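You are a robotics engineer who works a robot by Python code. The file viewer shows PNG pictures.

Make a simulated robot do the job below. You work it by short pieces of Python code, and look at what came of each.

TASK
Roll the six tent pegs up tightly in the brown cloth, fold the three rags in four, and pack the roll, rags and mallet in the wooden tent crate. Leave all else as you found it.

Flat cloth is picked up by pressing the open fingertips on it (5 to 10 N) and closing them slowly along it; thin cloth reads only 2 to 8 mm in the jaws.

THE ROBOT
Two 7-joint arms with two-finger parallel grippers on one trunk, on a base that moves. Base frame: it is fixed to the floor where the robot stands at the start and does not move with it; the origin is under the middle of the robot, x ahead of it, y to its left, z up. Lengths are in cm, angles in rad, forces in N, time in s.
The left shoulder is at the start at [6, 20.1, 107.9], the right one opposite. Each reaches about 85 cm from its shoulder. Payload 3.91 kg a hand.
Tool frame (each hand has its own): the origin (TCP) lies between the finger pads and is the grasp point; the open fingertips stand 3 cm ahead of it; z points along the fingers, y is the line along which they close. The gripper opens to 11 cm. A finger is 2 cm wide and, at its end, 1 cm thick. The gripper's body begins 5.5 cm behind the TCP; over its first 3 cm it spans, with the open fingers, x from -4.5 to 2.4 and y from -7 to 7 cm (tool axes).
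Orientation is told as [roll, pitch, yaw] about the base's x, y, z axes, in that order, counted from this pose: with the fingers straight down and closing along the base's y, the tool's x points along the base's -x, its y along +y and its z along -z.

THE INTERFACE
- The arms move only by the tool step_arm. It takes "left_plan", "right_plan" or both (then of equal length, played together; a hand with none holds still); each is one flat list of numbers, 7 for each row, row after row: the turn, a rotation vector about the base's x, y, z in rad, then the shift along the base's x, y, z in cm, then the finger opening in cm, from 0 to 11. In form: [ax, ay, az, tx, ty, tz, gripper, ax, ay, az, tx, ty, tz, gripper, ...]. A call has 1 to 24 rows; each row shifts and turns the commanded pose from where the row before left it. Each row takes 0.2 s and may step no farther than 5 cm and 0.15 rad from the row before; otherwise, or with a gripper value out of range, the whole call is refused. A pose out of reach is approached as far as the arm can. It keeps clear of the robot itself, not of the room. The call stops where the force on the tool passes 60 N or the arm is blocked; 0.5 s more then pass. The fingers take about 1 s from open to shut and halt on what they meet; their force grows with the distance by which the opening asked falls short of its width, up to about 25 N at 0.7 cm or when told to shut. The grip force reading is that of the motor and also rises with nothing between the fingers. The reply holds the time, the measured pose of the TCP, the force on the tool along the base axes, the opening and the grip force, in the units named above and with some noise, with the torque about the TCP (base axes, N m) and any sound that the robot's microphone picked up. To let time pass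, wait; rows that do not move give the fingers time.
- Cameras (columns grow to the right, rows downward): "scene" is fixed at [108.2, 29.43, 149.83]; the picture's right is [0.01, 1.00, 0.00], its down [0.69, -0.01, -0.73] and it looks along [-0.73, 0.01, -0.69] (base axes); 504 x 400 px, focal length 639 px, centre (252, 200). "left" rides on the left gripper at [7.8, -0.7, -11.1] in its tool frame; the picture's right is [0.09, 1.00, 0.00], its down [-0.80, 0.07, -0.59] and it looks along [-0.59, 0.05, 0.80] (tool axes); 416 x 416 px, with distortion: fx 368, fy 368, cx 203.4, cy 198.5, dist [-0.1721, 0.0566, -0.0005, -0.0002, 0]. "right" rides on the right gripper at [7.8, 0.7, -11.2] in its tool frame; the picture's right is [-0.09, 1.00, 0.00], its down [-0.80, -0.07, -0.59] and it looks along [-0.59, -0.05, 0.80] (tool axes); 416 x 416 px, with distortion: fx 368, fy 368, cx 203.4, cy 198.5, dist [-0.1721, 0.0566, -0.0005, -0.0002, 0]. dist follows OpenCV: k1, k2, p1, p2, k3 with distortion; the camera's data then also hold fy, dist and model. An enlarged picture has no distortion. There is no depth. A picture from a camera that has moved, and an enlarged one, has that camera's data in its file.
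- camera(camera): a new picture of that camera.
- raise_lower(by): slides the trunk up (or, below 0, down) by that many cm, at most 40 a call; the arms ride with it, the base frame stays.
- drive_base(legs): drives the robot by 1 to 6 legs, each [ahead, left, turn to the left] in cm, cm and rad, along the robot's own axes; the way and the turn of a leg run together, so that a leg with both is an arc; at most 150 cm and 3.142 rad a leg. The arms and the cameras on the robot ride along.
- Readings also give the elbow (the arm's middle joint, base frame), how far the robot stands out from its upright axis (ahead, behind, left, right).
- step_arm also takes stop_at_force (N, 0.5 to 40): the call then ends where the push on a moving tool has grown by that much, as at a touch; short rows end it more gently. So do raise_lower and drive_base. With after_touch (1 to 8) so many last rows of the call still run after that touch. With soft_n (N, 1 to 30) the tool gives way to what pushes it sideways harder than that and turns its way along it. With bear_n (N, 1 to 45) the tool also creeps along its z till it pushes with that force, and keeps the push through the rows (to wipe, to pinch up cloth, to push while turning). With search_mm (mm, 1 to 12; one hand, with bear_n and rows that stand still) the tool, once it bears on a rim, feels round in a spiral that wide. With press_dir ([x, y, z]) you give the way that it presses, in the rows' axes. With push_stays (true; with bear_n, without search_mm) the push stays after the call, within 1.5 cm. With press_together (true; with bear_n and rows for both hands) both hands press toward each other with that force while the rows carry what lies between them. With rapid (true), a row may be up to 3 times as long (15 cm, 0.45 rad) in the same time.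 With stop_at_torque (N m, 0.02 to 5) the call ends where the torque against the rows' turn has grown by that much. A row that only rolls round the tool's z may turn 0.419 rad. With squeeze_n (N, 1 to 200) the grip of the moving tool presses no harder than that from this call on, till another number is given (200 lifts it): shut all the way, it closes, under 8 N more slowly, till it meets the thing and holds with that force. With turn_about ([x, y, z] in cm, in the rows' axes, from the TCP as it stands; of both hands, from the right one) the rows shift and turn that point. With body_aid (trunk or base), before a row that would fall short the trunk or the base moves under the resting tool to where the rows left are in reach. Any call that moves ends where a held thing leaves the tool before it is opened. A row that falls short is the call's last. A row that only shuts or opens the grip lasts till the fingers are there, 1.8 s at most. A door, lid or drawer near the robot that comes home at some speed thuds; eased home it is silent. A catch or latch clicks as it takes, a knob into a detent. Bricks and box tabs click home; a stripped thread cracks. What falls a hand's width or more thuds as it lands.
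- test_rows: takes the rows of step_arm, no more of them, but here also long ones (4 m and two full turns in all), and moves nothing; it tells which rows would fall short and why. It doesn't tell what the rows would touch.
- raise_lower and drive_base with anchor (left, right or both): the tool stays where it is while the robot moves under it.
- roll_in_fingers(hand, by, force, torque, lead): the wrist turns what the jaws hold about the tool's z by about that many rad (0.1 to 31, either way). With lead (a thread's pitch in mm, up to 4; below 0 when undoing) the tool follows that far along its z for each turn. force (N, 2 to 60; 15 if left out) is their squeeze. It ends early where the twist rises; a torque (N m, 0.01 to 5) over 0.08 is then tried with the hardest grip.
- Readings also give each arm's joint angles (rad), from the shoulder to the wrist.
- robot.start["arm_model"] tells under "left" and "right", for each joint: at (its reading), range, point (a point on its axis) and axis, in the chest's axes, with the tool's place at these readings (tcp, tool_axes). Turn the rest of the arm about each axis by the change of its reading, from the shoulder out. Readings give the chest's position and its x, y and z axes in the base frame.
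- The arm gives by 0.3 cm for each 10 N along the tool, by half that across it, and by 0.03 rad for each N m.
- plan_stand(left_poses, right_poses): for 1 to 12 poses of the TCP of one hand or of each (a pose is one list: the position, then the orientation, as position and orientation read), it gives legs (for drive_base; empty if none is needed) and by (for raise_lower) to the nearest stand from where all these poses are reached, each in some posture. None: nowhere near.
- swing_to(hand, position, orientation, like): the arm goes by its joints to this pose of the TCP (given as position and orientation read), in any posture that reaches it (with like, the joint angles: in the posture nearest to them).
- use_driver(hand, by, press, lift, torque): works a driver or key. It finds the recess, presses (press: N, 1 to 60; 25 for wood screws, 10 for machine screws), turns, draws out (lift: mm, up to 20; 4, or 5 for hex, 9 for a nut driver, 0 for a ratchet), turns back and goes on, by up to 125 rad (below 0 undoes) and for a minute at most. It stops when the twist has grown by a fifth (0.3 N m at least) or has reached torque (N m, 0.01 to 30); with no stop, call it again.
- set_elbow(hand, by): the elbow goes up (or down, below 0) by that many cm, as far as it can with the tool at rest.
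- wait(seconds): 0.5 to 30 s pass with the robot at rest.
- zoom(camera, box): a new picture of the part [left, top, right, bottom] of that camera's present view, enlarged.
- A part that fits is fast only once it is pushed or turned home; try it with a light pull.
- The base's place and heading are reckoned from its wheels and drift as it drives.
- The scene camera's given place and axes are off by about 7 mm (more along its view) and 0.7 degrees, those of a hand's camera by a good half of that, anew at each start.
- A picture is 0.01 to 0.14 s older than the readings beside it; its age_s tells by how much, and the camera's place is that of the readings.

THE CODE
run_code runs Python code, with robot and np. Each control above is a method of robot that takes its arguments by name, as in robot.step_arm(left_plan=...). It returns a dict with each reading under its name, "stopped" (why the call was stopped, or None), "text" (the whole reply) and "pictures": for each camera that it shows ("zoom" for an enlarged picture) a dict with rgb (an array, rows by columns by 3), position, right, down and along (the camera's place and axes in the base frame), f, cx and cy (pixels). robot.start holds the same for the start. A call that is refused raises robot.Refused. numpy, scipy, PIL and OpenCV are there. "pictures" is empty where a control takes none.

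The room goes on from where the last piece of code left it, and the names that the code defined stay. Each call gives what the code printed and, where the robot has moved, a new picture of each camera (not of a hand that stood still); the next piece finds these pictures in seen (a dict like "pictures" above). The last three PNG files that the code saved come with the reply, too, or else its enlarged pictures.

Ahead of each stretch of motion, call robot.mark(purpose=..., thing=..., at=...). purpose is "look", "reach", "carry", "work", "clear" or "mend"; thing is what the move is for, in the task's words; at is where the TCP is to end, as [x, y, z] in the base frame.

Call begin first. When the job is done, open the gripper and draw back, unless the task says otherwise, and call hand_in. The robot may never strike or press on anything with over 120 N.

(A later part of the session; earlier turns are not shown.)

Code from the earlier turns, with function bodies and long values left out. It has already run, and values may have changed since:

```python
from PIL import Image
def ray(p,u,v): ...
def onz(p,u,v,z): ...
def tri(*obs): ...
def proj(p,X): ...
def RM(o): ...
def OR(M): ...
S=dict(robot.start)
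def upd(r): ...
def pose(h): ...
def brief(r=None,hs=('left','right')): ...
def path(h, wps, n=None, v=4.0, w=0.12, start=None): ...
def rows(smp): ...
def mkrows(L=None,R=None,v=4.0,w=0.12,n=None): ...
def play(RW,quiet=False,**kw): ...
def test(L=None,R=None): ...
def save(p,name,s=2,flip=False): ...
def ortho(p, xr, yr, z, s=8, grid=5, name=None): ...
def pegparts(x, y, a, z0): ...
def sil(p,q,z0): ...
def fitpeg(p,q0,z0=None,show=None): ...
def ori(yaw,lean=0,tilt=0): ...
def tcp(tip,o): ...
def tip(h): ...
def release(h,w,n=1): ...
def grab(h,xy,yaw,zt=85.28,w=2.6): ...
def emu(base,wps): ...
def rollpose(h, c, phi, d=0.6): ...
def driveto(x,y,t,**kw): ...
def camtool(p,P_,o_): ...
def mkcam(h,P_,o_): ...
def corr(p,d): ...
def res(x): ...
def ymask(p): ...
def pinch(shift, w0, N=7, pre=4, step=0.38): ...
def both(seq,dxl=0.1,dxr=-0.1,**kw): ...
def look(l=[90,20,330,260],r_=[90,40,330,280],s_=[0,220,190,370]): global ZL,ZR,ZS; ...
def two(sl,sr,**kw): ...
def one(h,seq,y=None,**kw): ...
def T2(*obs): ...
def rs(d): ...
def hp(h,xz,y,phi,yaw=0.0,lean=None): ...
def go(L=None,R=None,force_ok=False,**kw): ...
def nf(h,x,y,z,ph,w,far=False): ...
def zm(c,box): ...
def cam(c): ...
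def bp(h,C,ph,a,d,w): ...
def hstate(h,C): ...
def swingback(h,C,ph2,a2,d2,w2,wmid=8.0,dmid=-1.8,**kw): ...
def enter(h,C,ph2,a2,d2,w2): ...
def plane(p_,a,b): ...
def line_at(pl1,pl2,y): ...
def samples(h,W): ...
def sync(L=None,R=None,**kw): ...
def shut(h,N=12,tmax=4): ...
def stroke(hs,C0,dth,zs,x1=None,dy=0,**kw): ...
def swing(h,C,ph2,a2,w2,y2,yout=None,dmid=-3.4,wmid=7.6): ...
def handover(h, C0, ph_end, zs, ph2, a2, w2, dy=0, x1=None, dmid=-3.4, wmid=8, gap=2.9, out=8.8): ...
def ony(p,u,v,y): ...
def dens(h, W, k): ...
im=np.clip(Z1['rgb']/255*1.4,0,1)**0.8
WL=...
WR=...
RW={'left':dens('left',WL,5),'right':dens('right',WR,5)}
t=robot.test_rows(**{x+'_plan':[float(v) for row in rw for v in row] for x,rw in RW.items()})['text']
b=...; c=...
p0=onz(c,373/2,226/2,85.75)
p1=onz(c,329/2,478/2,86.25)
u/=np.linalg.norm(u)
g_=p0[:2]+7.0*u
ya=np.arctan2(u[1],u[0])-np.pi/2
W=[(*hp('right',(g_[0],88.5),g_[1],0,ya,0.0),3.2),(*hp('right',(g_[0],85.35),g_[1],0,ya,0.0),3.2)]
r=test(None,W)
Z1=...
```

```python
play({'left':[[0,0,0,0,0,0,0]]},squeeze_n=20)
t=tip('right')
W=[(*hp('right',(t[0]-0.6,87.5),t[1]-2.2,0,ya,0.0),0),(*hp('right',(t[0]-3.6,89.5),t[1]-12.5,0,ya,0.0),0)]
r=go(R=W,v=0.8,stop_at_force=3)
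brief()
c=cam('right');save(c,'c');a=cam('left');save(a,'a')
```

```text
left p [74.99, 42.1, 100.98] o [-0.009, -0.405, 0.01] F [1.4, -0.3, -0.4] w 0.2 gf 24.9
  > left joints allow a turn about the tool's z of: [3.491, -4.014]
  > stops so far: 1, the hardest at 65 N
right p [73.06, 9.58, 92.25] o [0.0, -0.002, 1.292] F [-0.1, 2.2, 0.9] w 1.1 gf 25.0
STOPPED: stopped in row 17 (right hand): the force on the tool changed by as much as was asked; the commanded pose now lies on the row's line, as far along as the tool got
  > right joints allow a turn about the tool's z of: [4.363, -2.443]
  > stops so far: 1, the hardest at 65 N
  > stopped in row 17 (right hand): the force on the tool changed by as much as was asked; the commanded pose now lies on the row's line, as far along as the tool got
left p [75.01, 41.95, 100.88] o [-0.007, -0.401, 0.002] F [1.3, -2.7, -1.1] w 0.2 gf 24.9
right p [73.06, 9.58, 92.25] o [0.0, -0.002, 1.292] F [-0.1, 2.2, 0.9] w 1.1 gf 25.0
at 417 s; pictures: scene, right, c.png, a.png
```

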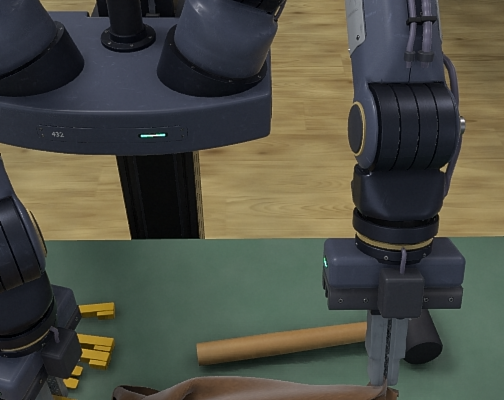

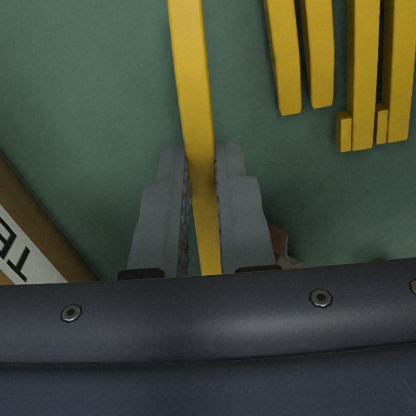

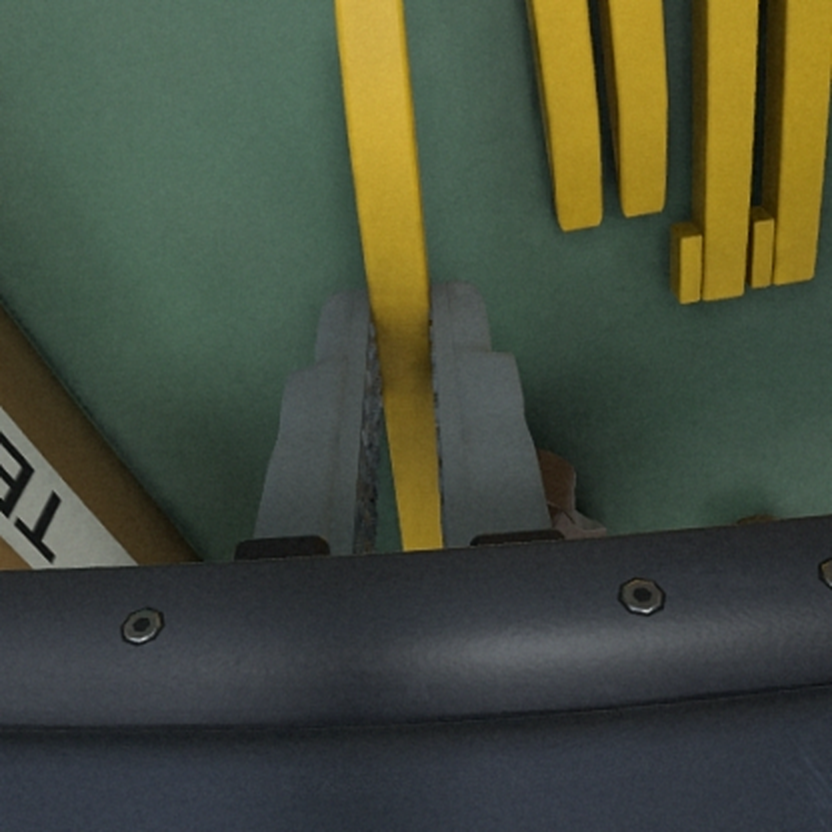

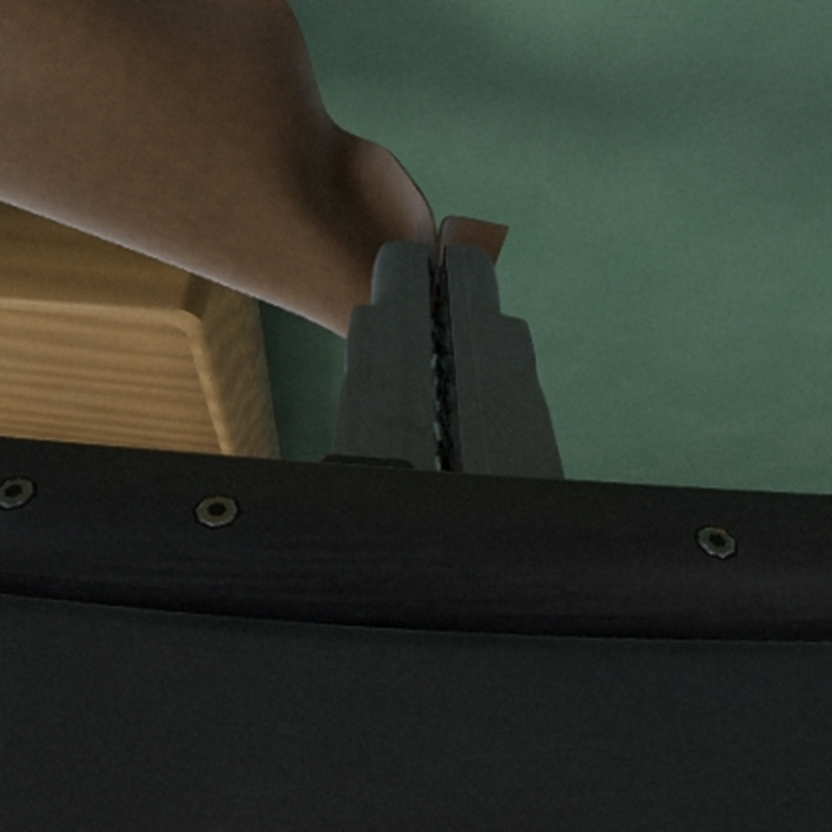

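```python
pl,ol=pose('left');pr,or_=pose('right')
go(L=[(pl+[-10,-0.5,2],ol,0)],R=[(pr+[-10,0,4],or_,0)],v=2)
b=zm('scene',[90,290,250,400]);save(b,'b');c=cam('right');save(c,'c')
```

```text
left p [65.01, 41.55, 102.89] o [-0.007, -0.403, 0.004] F [1.4, -1.1, -0.6] w 0.2 gf 25.1
right p [63.05, 9.57, 96.17] o [0.0, 0.002, 1.29] F [0.0, 1.2, 0.4] w 1.1 gf 24.9
  > left joints allow a turn about the tool's z of: [3.491, -4.189]
  > right joints allow a turn about the tool's z of: [4.538, -2.793]
  > stops so far: 1, the hardest at 65 N
at 419 s; pictures: scene, right, left, b.png, c.png
```

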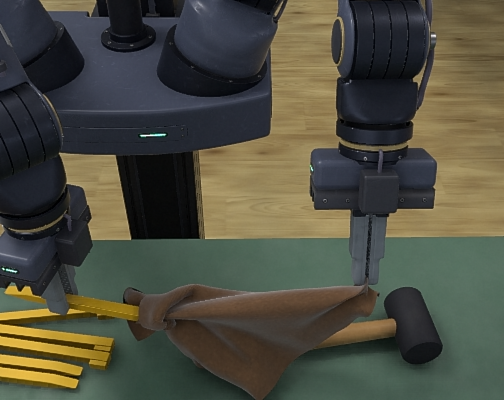

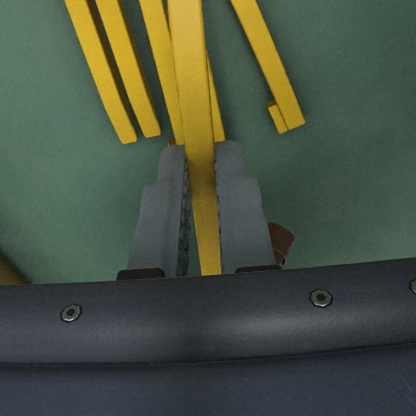

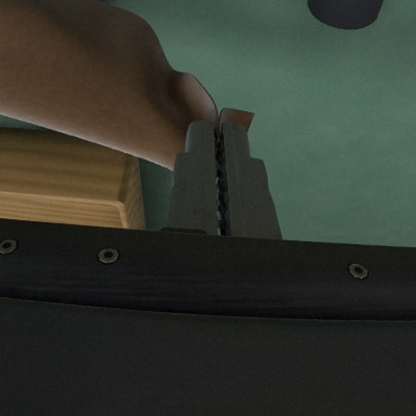

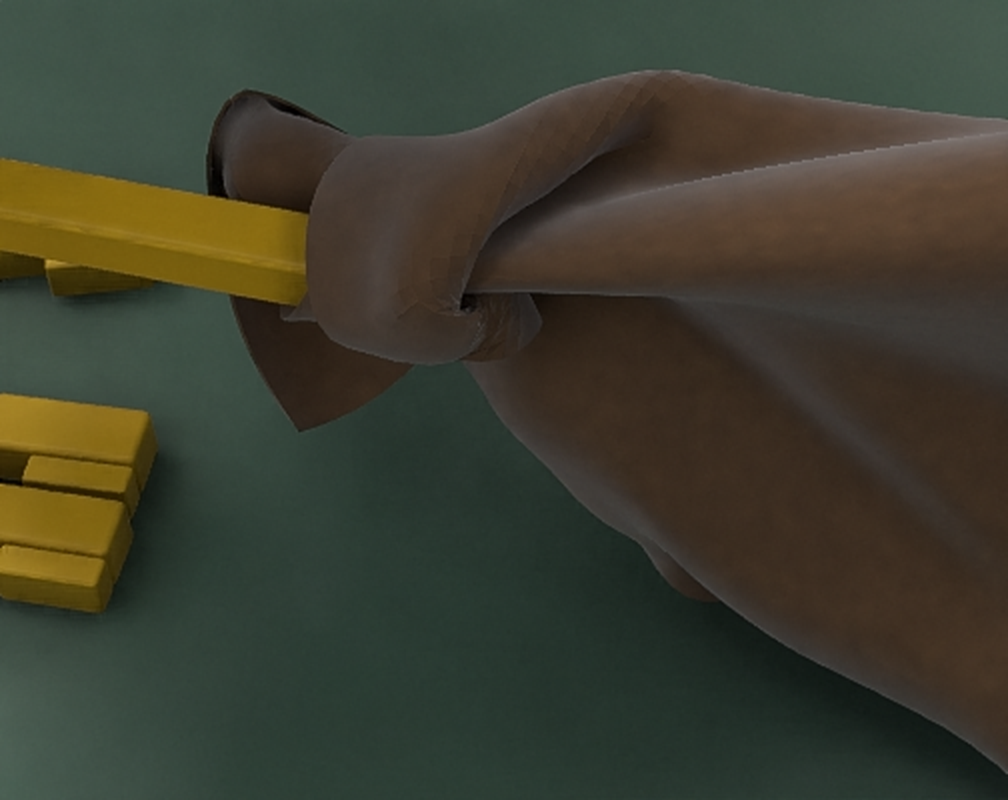

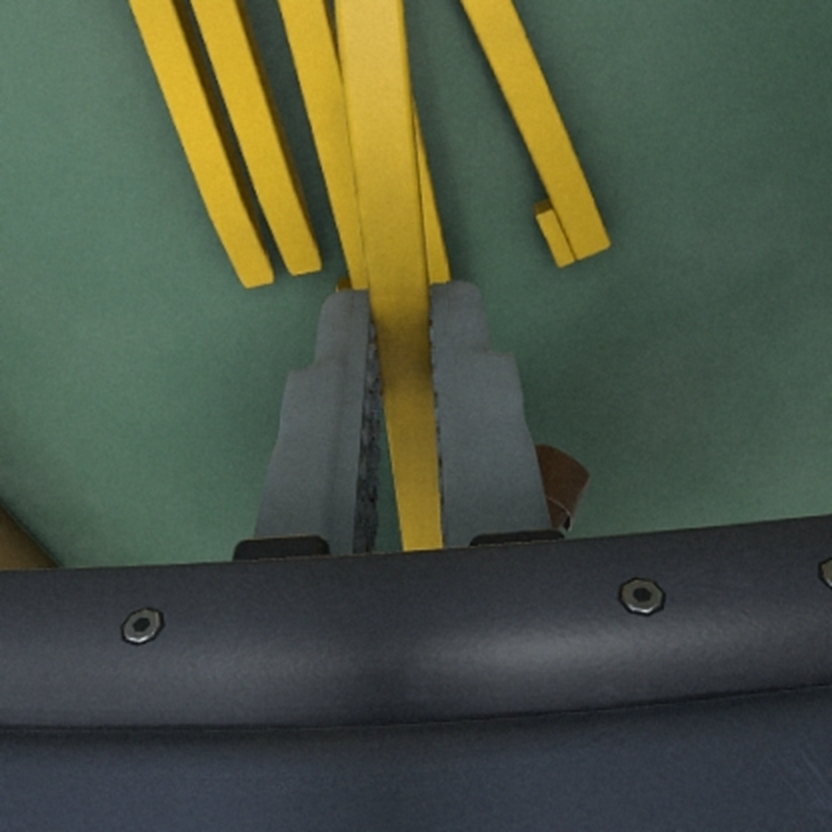

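```python
def Rth(x,y,z,th): return ([x,y,z+3],[0,0,np.radians(th)],0)
WR=[Rth(60,15,93,120),Rth(57,20,92.5,170),Rth(54,23,92,220),Rth(53,24,91.5,262)]
WL=[([60,42,101],ori(-0.3,0,-0.15),0),(*hp('left',(54,95),39,0,0.7,0.4),0),(*hp('left',(49.5,92),35.5,0,0.25,0.7),0),(*hp('left',(48.5,90.5),34,0,0.0,0.85),0)]
RW={'left':dens('left',WL,6),'right':dens('right',WR,6)}
print(np.abs(np.array(RW['left'])[:,:3]).max(0),np.linalg.norm(np.array(RW['left'])[:,:3],axis=1).max(),np.linalg.norm(np.array(RW['right'])[:,:3],axis=1).max())
t=robot.test_rows(**{x+'_plan':[float(v) for row in rw for v in row] for x,rw in RW.items()})['text'];print(t)
if 'every row is in reach' in t:
    play(RW)
    b=zm('scene',[60,180,340,400]);save(b,'b');c=cam('right');save(c,'c')
```

```text
[0.045 0.07  0.089] 0.11411515883987854 0.14544410433286087
every row is in reach
left p [48.44, 36.24, 92.47] o [-0.002, -0.854, -1.567] F [-0.1, -0.5, -2.3] w 0.2 gf 24.8
right p [52.99, 23.92, 94.52] o [-0.005, -0.005, -1.717] F [0.2, 0.2, -0.5] w 1.1 gf 25.3
  > left joints allow a turn about the tool's z of: [1.745, -6.283]
  > right joints allow a turn about the tool's z of: [6.283, 0.0]
  > stops so far: 1, the hardest at 65 N
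at 425 s; pictures: scene, right, left, b.png, c.png
```

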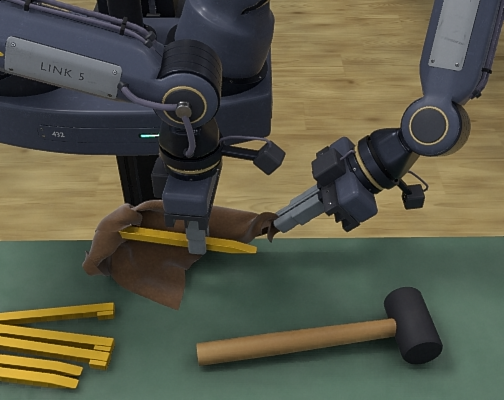

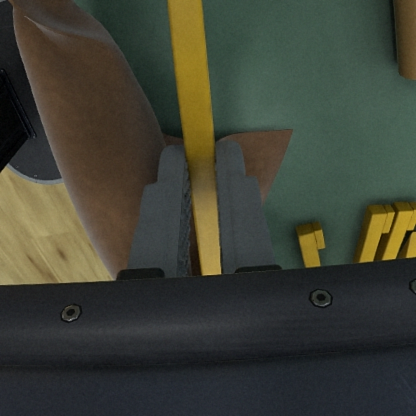

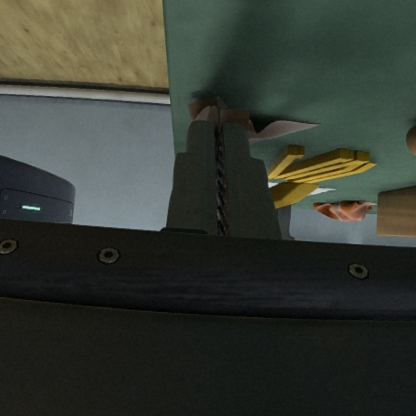

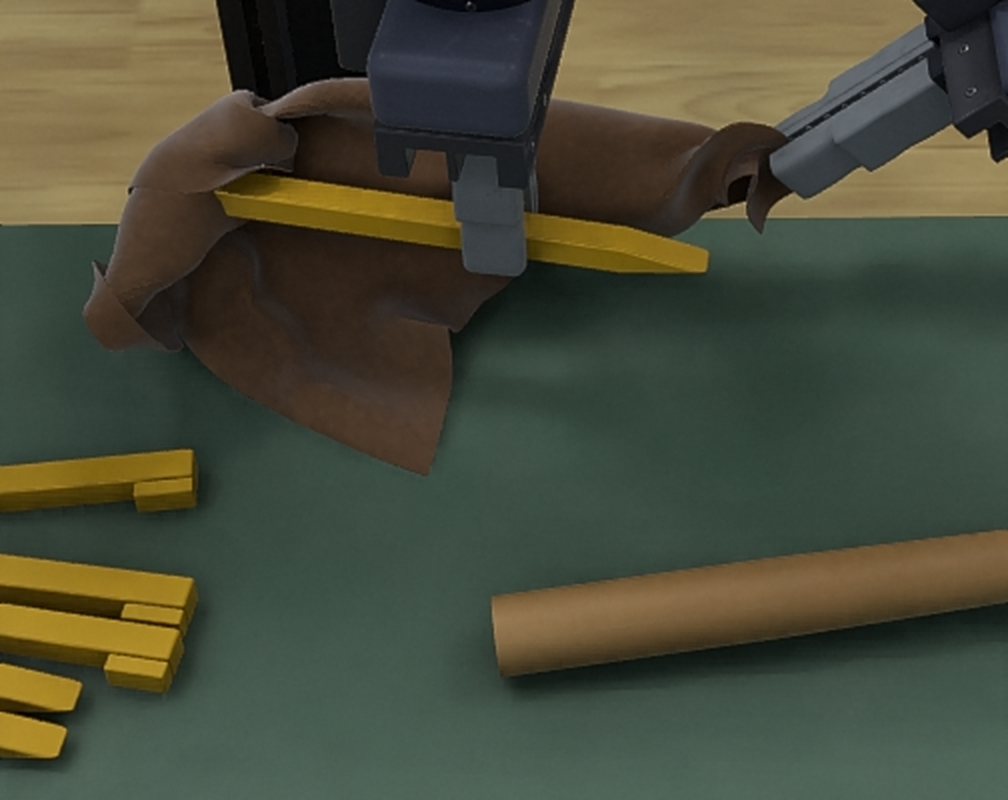

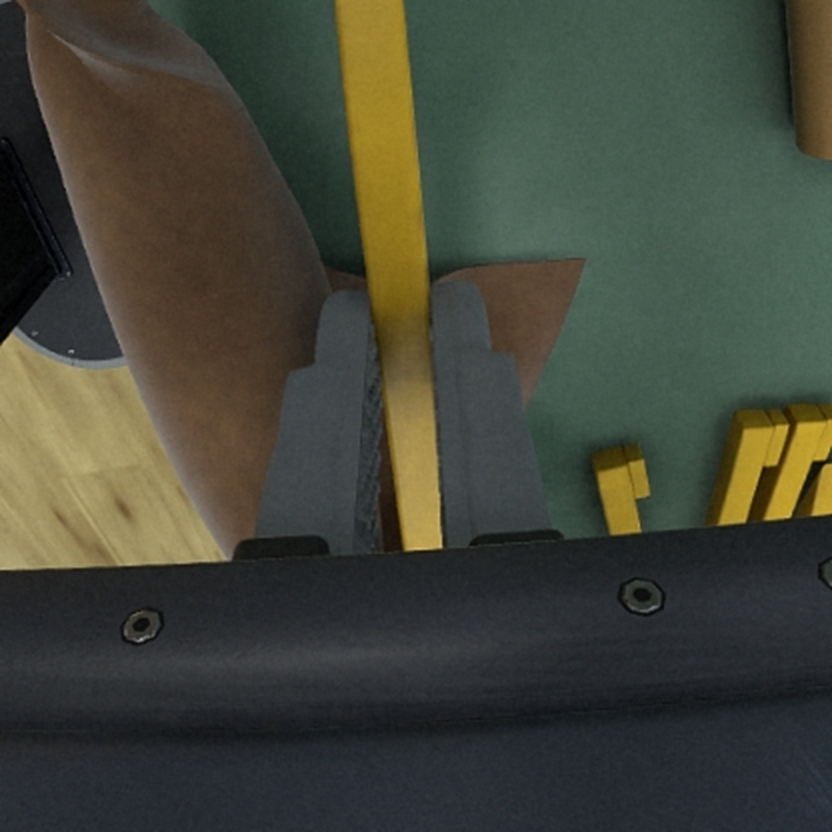

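```python
r=go(L=[(*hp('left',(51,91.5),43.5,0,0.0,0.85),0)],v=0.7,stop_at_force=4)
brief()
b=zm('scene',[40,180,320,400]);save(b,'b');save(zm('scene',[70,185,200,290]),'a')
```

```text
left p [50.94, 45.71, 93.48] o [0.009, -0.847, -1.574] F [-0.4, -1.6, -2.3] w 0.2 gf 25.0
  > left joints allow a turn about the tool's z of: [1.571, -6.109]
  > stops so far: 1, the hardest at 65 N
left p [50.94, 45.71, 93.48] o [0.009, -0.847, -1.574] F [-0.4, -1.6, -2.3] w 0.2 gf 25.0
right p [52.96, 24.0, 94.56] o [-0.005, -0.005, -1.71] F [0.0, 1.5, -0.4] w 1.1 gf 24.5
at 429 s; pictures: scene, left, b.png, a.png
```

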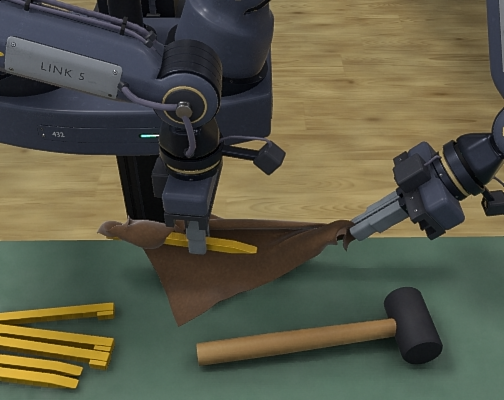

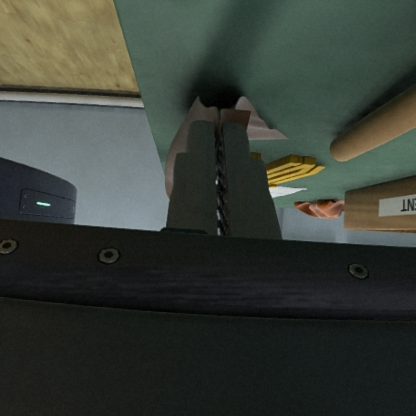

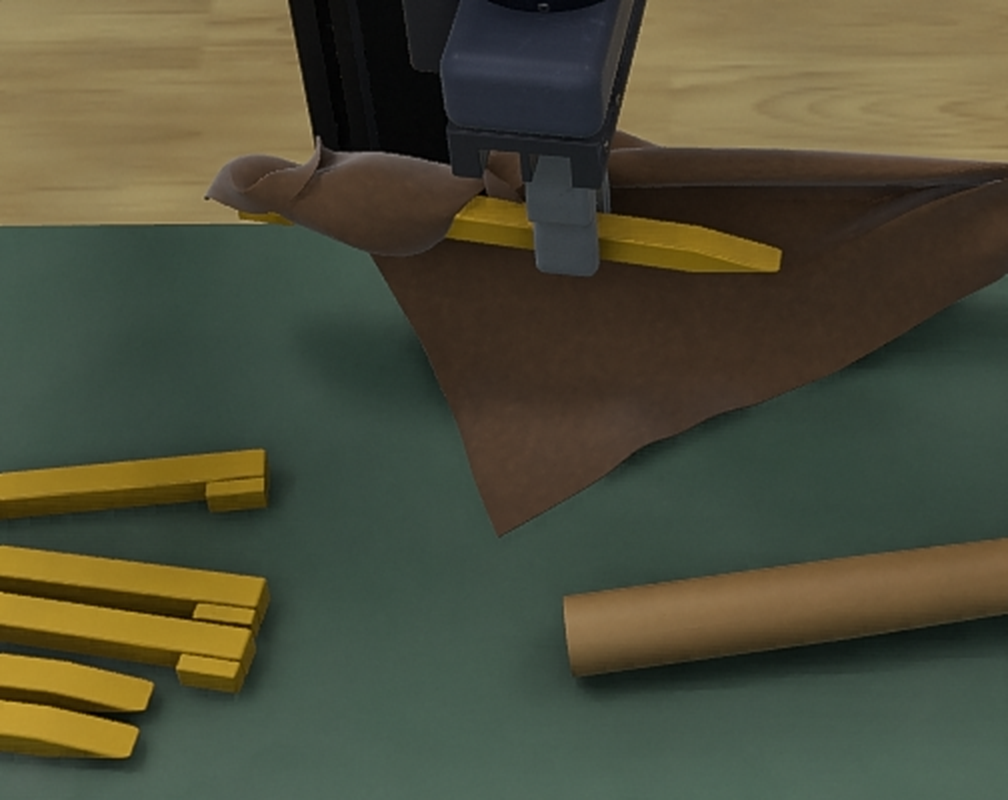

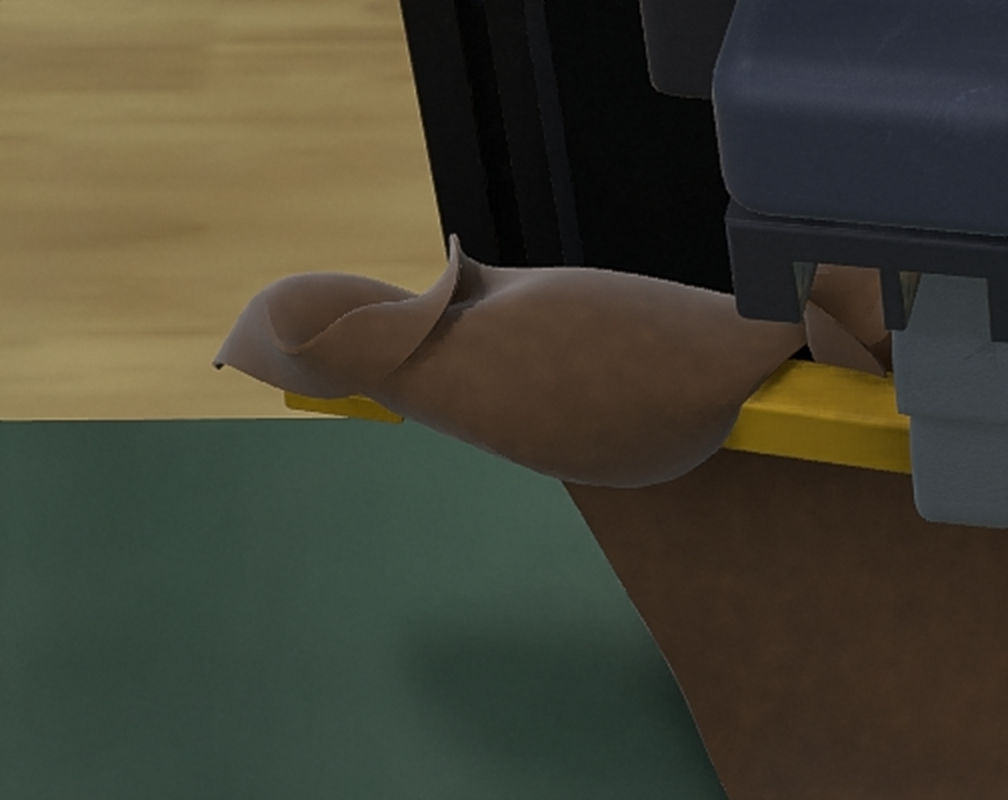

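```python
pr,or_=pose('right')
go(R=[([55,24,92],or_,0),([57,24,89.3],or_,0)],L=[(*hp('left',(50,90.5),44.2,0,0.0,0.85),0),(*hp('left',(49,89.5),43.8,0,0.0,0.85),0)],v=1.2,quiet=True)
r=go(R=[([57.2,24,88.45],or_,0)],v=0.3,stop_at_force=3)
b=zm('scene',[60,200,312,400]);save(b,'b');c=cam('right');save(c,'c')
```

```text
right p [55.47, 23.77, 91.82] o [-0.004, -0.002, -1.733] F [-0.5, 2.3, -0.2] w 1.1 gf 24.7
  > right hand out of reach, approached as far as the arm can: row 2 (row 2: joint 7 at its end (1 is at the shoulder); short by 0.3 cm and 0.017 rad)
  > right joints allow a turn about the tool's z of: [6.109, 0.0]
  > stops so far: 1, the hardest at 65 N
at 432 s; pictures: scene, right, left, b.png, c.png
```

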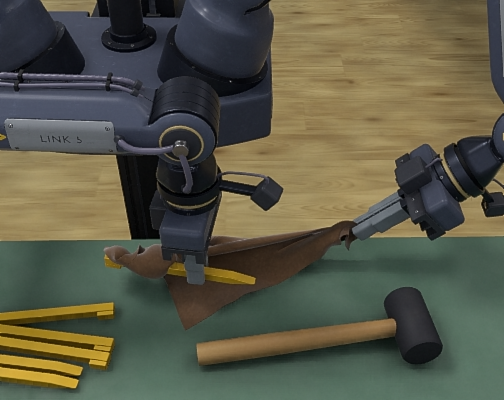

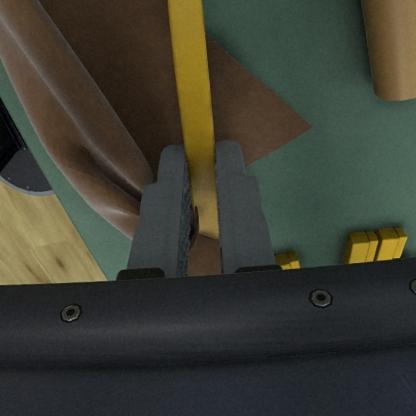

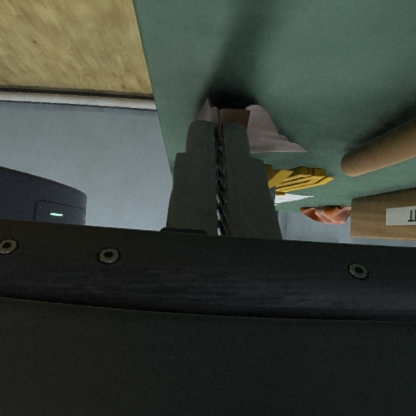

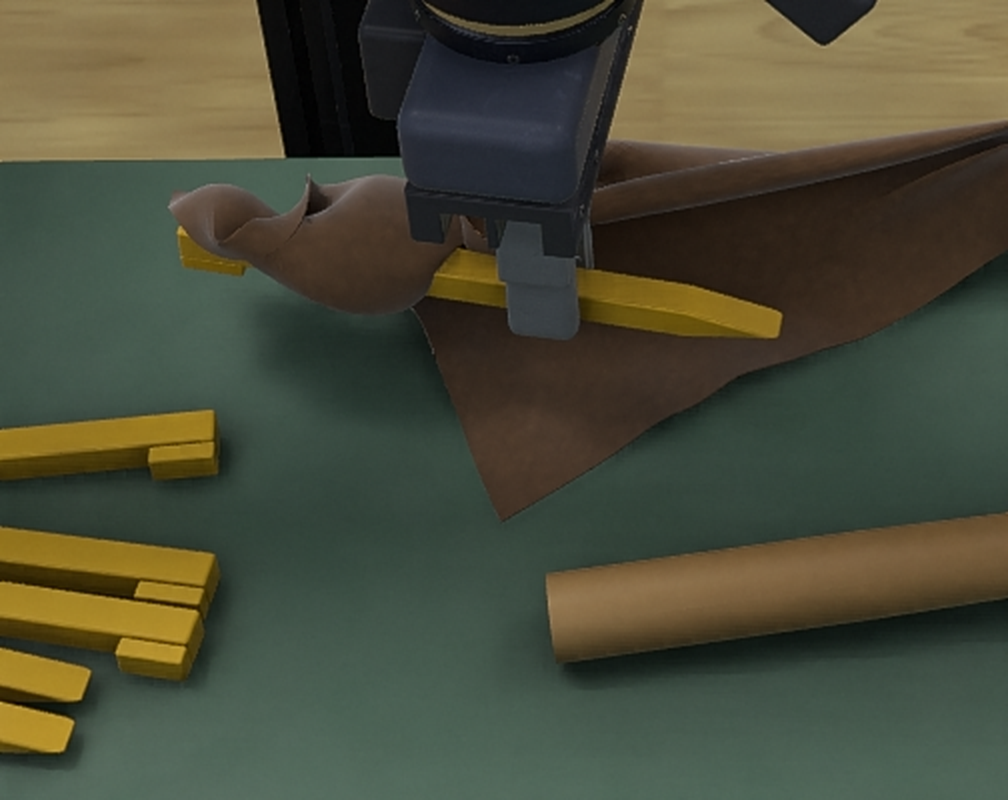

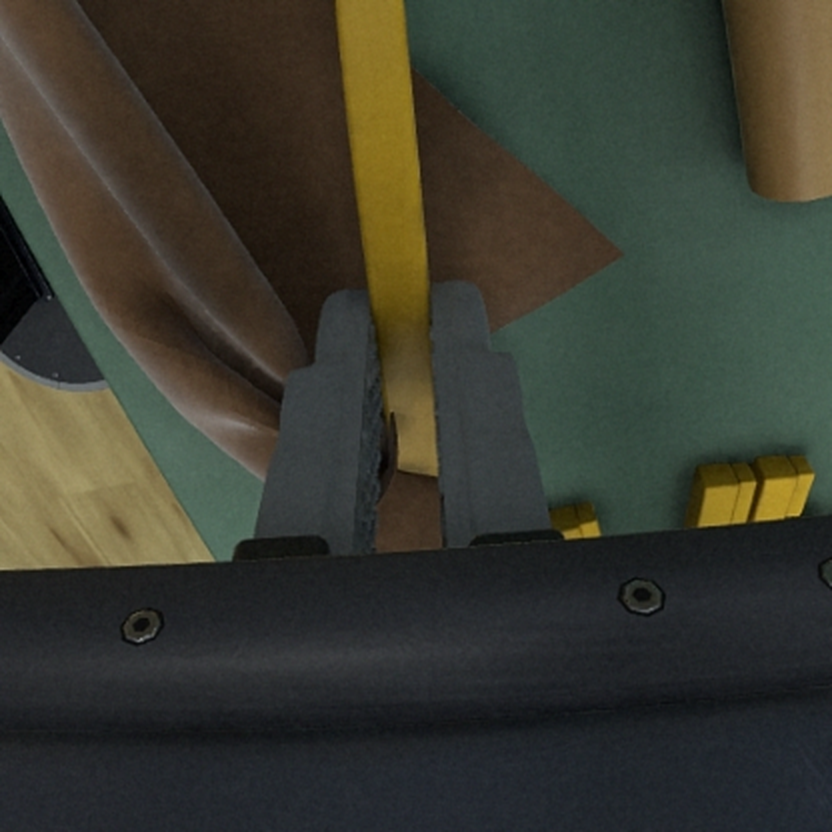

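```python
th=246;o6=[0,0,np.radians(th)]
go(R=[([55.7,23.8,89.4],o6,0)],L=[(*hp('left',(49.5,89.5),42.2,0,0.0,0.85),0)],n=4,quiet=True)
r=go(R=[([55.8,23.8,88.45],o6,0)],v=0.3,stop_at_force=3)
brief()
b=zm('scene',[60,200,312,400]);save(b,'b');c=cam('right');save(c,'c')
```

```text
right p [55.75, 23.84, 88.55] o [0.0, 0.0, -1.988] F [-0.3, 0.7, 2.2] w 1.1 gf 24.8
  > right joints allow a turn about the tool's z of: [5.76, -0.175]
  > stops so far: 1, the hardest at 65 N
left p [49.43, 44.52, 91.48] o [0.005, -0.85, -1.574] F [-0.6, -0.3, -2.3] w 0.2 gf 24.7
right p [55.75, 23.84, 88.55] o [0.0, 0.0, -1.988] F [-0.3, 0.7, 2.2] w 1.1 gf 24.8
at 435 s; pictures: scene, right, left, b.png, c.png
```

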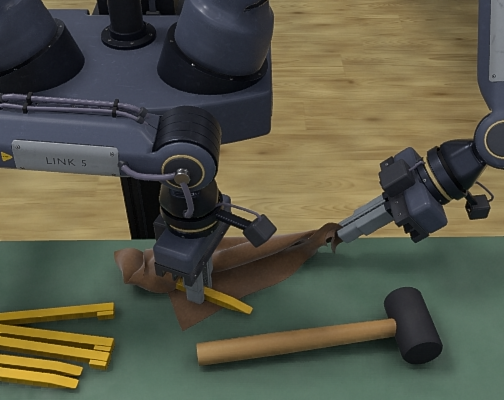

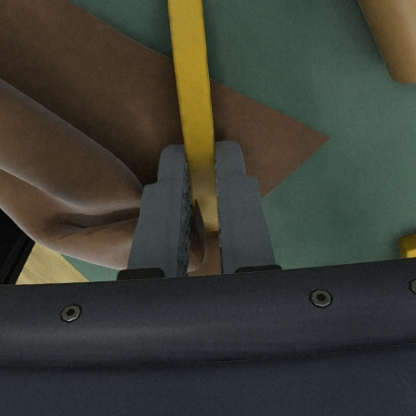

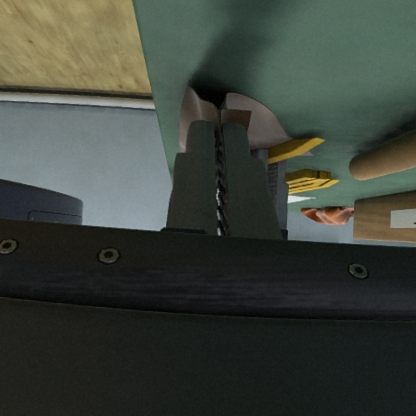

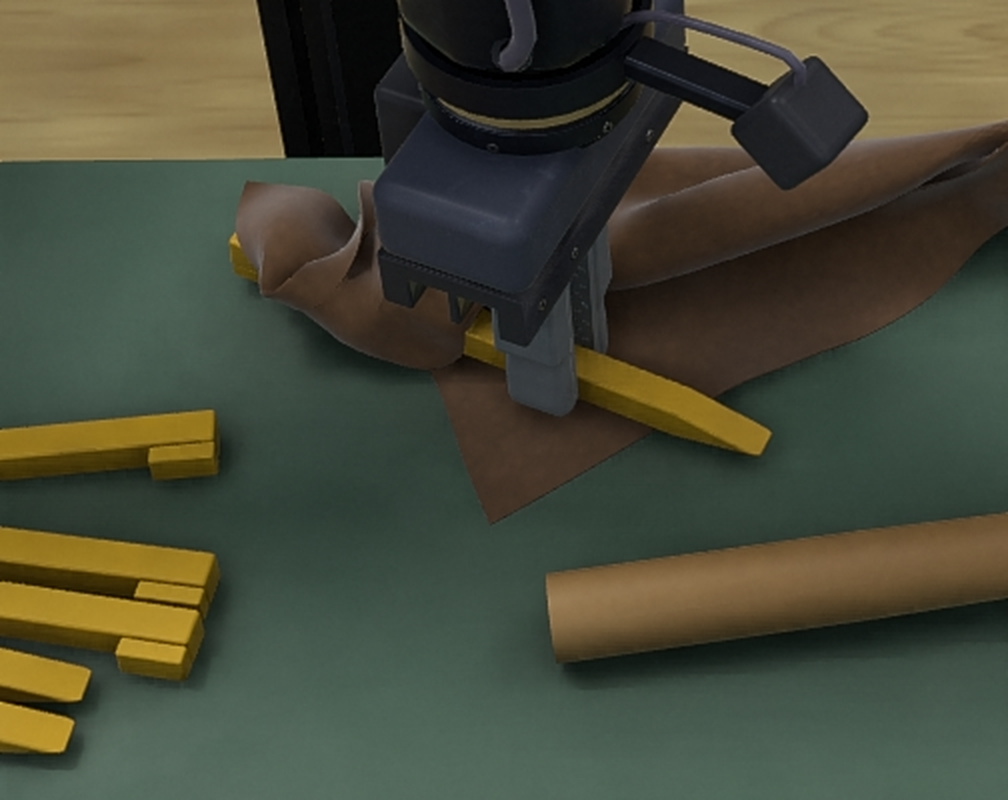

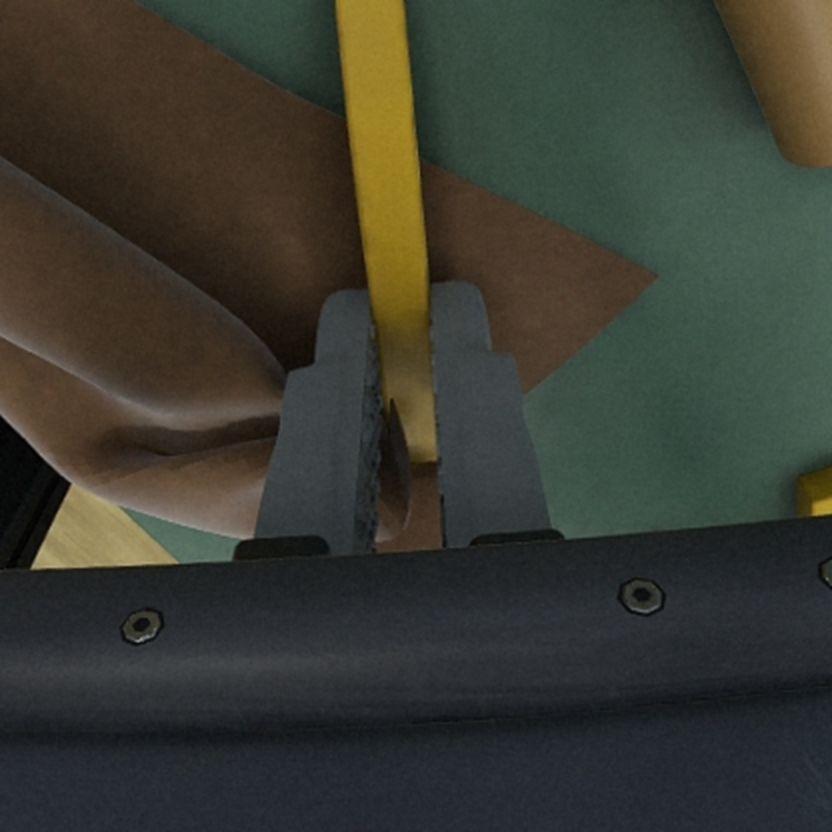

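```python
pr,_=pose('right');ut=np.array([0.407,0.914,0])
go(R=[(None,None,2.3)],n=1,quiet=True)
go(R=[(pr+5.0*ut+[0,0,-0.15],o6,2.3)],n=4,quiet=True)
go(R=[(None,None,0)],n=1)
if 0.7<S['right_gripper_width']<1.4:
    r=go(L=[(*hp('left',(54.5,92.0),48.3,0,0.0,0.85),0)],v=0.7,stop_at_force=4)
brief()
b=zm('scene',[60,200,312,400]);save(b,'b');c=cam('right');save(c,'c')
```

```text
right p [57.83, 28.47, 88.4] o [0.0, 0.005, -1.99] F [-0.1, -0.3, 0.3] w 1.48 gf 24.6
  > right joints allow a turn about the tool's z of: [5.934, 0.0]
  > stops so far: 1, the hardest at 65 N
left p [49.44, 44.52, 91.48] o [0.005, -0.85, -1.574] F [-0.6, -0.2, -2.5] w 0.2 gf 24.9
right p [57.83, 28.47, 88.4] o [0.0, 0.005, -1.99] F [-0.1, -0.3, 0.3] w 1.48 gf 24.6
at 438 s; pictures: scene, right, b.png, c.png
```

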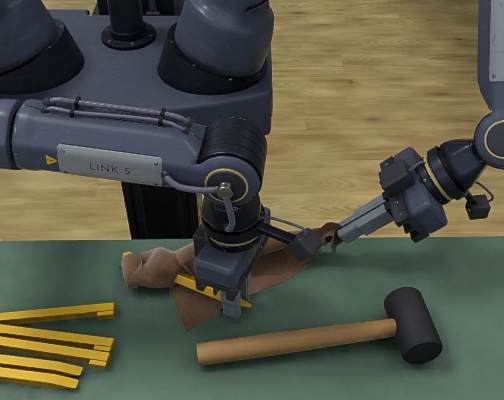

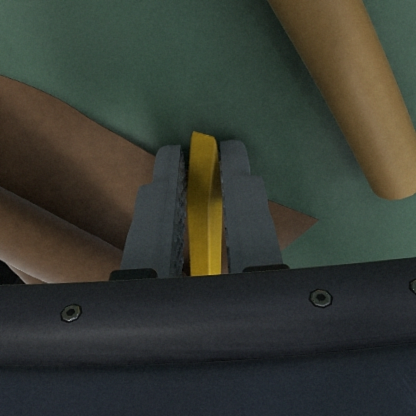

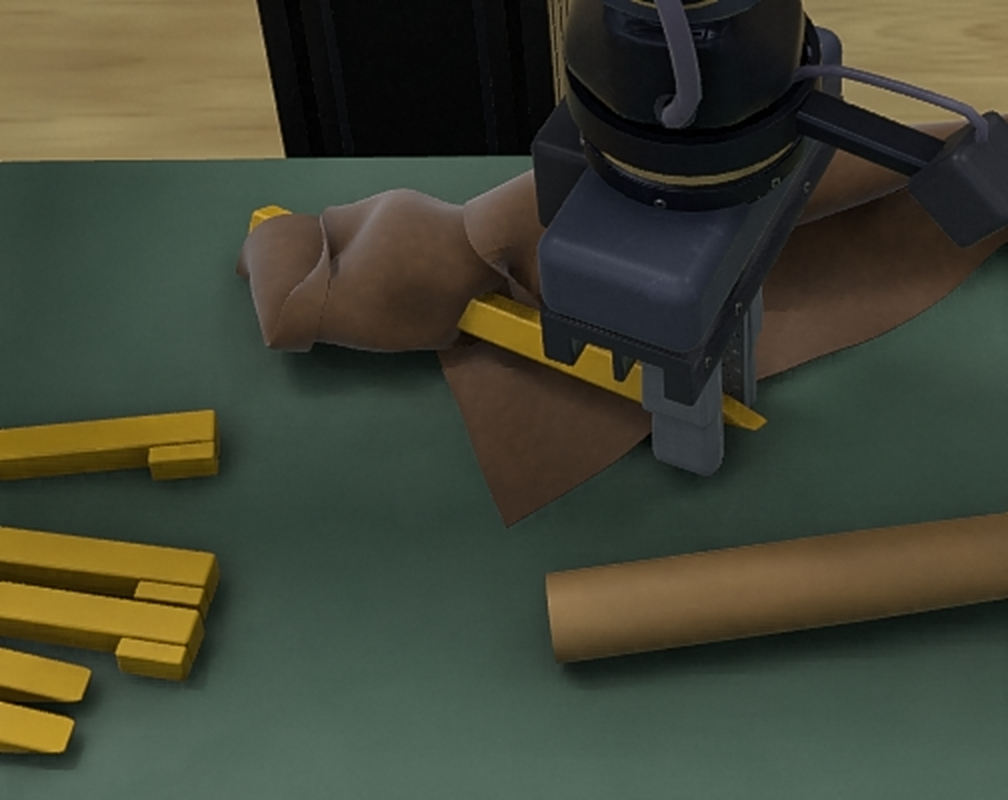

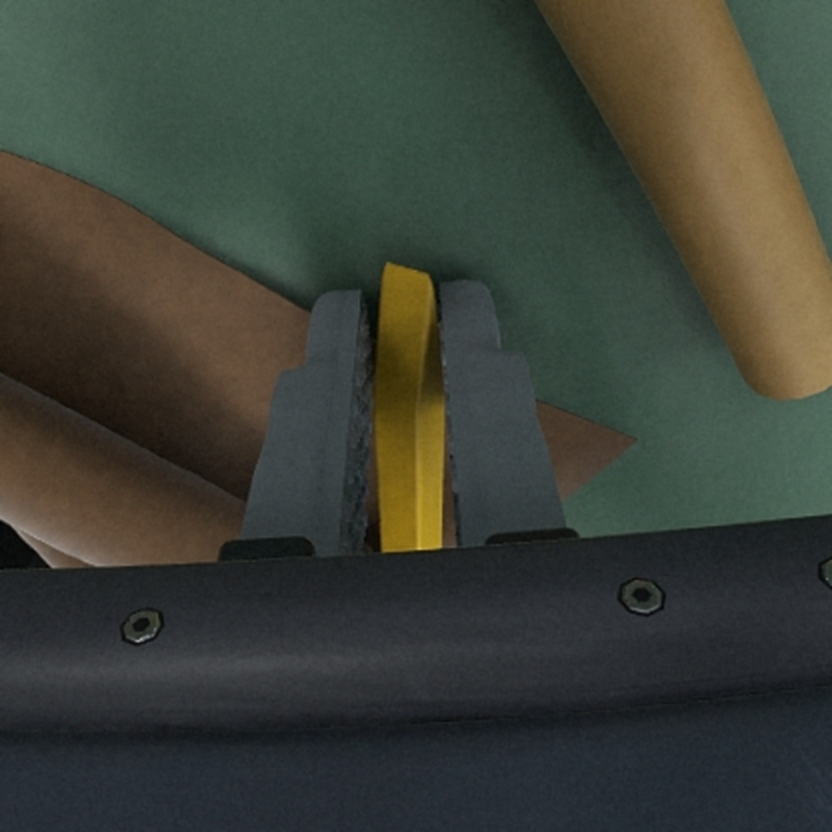

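```python
r=go(L=[(*hp('left',(54.5,92.0),48.0,0,0.0,0.85),0)],v=0.7,stop_at_force=4)
brief()
b=zm('scene',[60,200,312,400]);save(b,'b');c=cam('right');save(c,'c')
```

```text
left p [54.52, 50.23, 93.93] o [0.002, -0.85, -1.571] F [-0.2, -1.2, -2.7] w 0.2 gf 25.6
  > left joints allow a turn about the tool's z of: [1.396, -5.934]
  > stops so far: 1, the hardest at 65 N
left p [54.52, 50.23, 93.93] o [0.002, -0.85, -1.571] F [-0.2, -1.2, -2.7] w 0.2 gf 25.6
right p [57.83, 28.49, 88.42] o [0.0, 0.007, -1.99] F [-0.3, 0.9, 0.2] w 1.48 gf 24.7
at 442 s; pictures: scene, left, b.png, c.png
```

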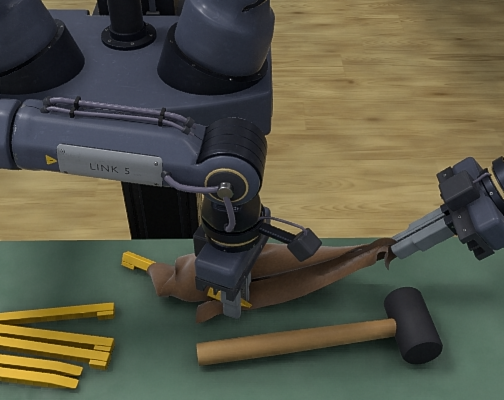

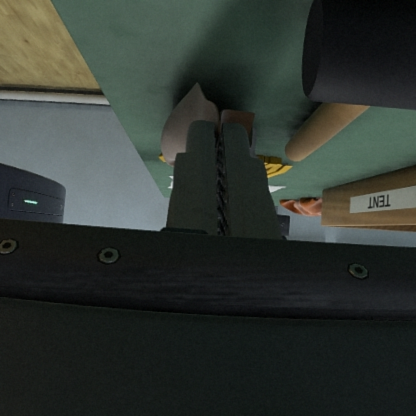

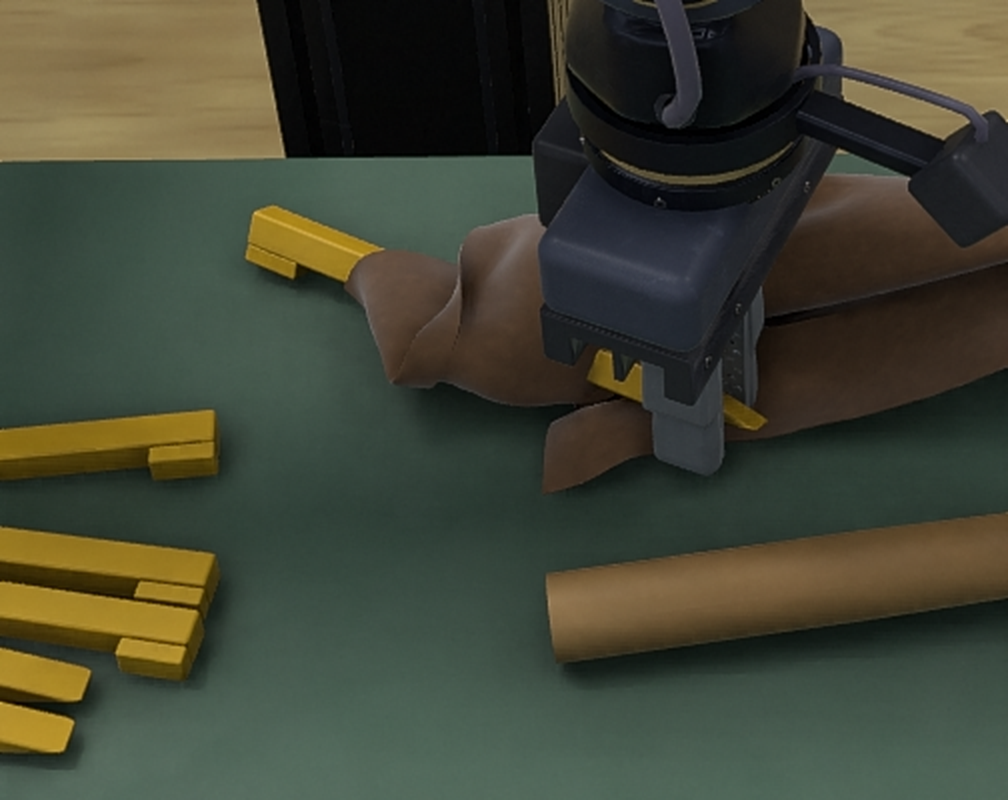

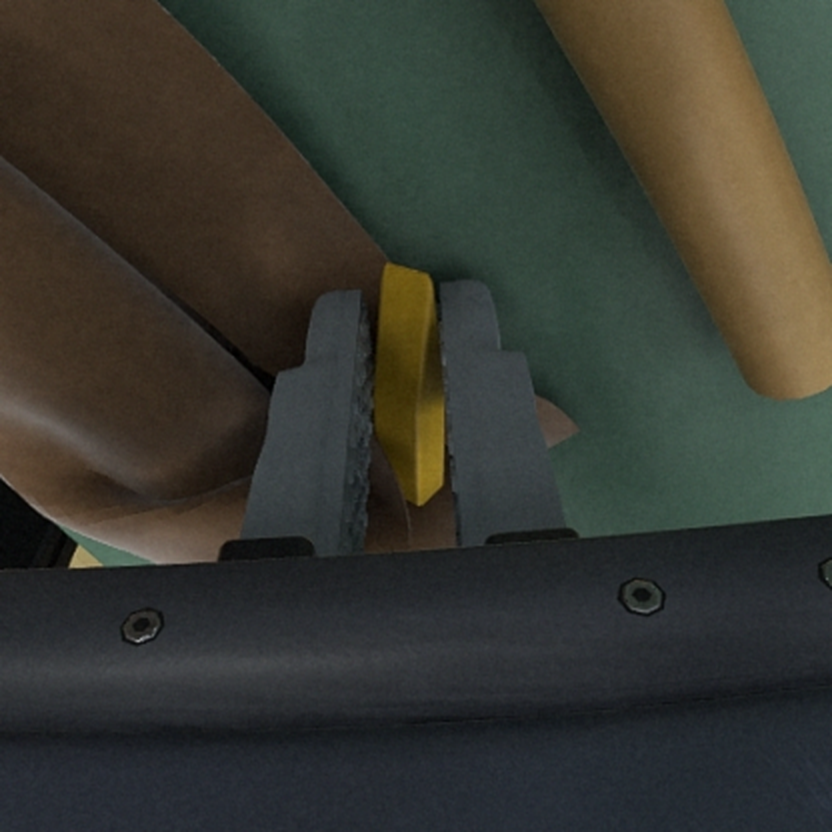

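```python
go(L=[(*hp('left',(54.5,91.8),47.0,0,0.0,0.85),0)],n=2,quiet=True)
go(R=[(None,None,3.0)],n=1,quiet=True)
hd=np.array([57.83,28.49])-15.2*ut[:2]
W=[([57.8,28.3,93.5],o6,3.2),([55.5,22,97],[0,0,np.radians(180)],3.6),([52.5,16,96],[0,0,np.radians(110)],4),([hd[0],hd[1],93],[0,0,np.radians(66)],4)]
go(R=W,v=2.5,w=0.148)
b=zm('scene',[60,200,312,400]);save(b,'b');c=cam('right');save(c,'c');ortho(c,(45,62),(4,26),86.0,36,grid=2,name='a')
```

```text
right p [51.62, 14.59, 92.99] o [0.005, 0.007, 1.152] F [0.1, 0.1, 0.4] w 3.89 gf 0.1
  > right joints allow a turn about the tool's z of: [2.443, -3.491]
  > stops so far: 1, the hardest at 65 N
at 449 s; pictures: scene, right, left, b.png, c.png, a.png
```

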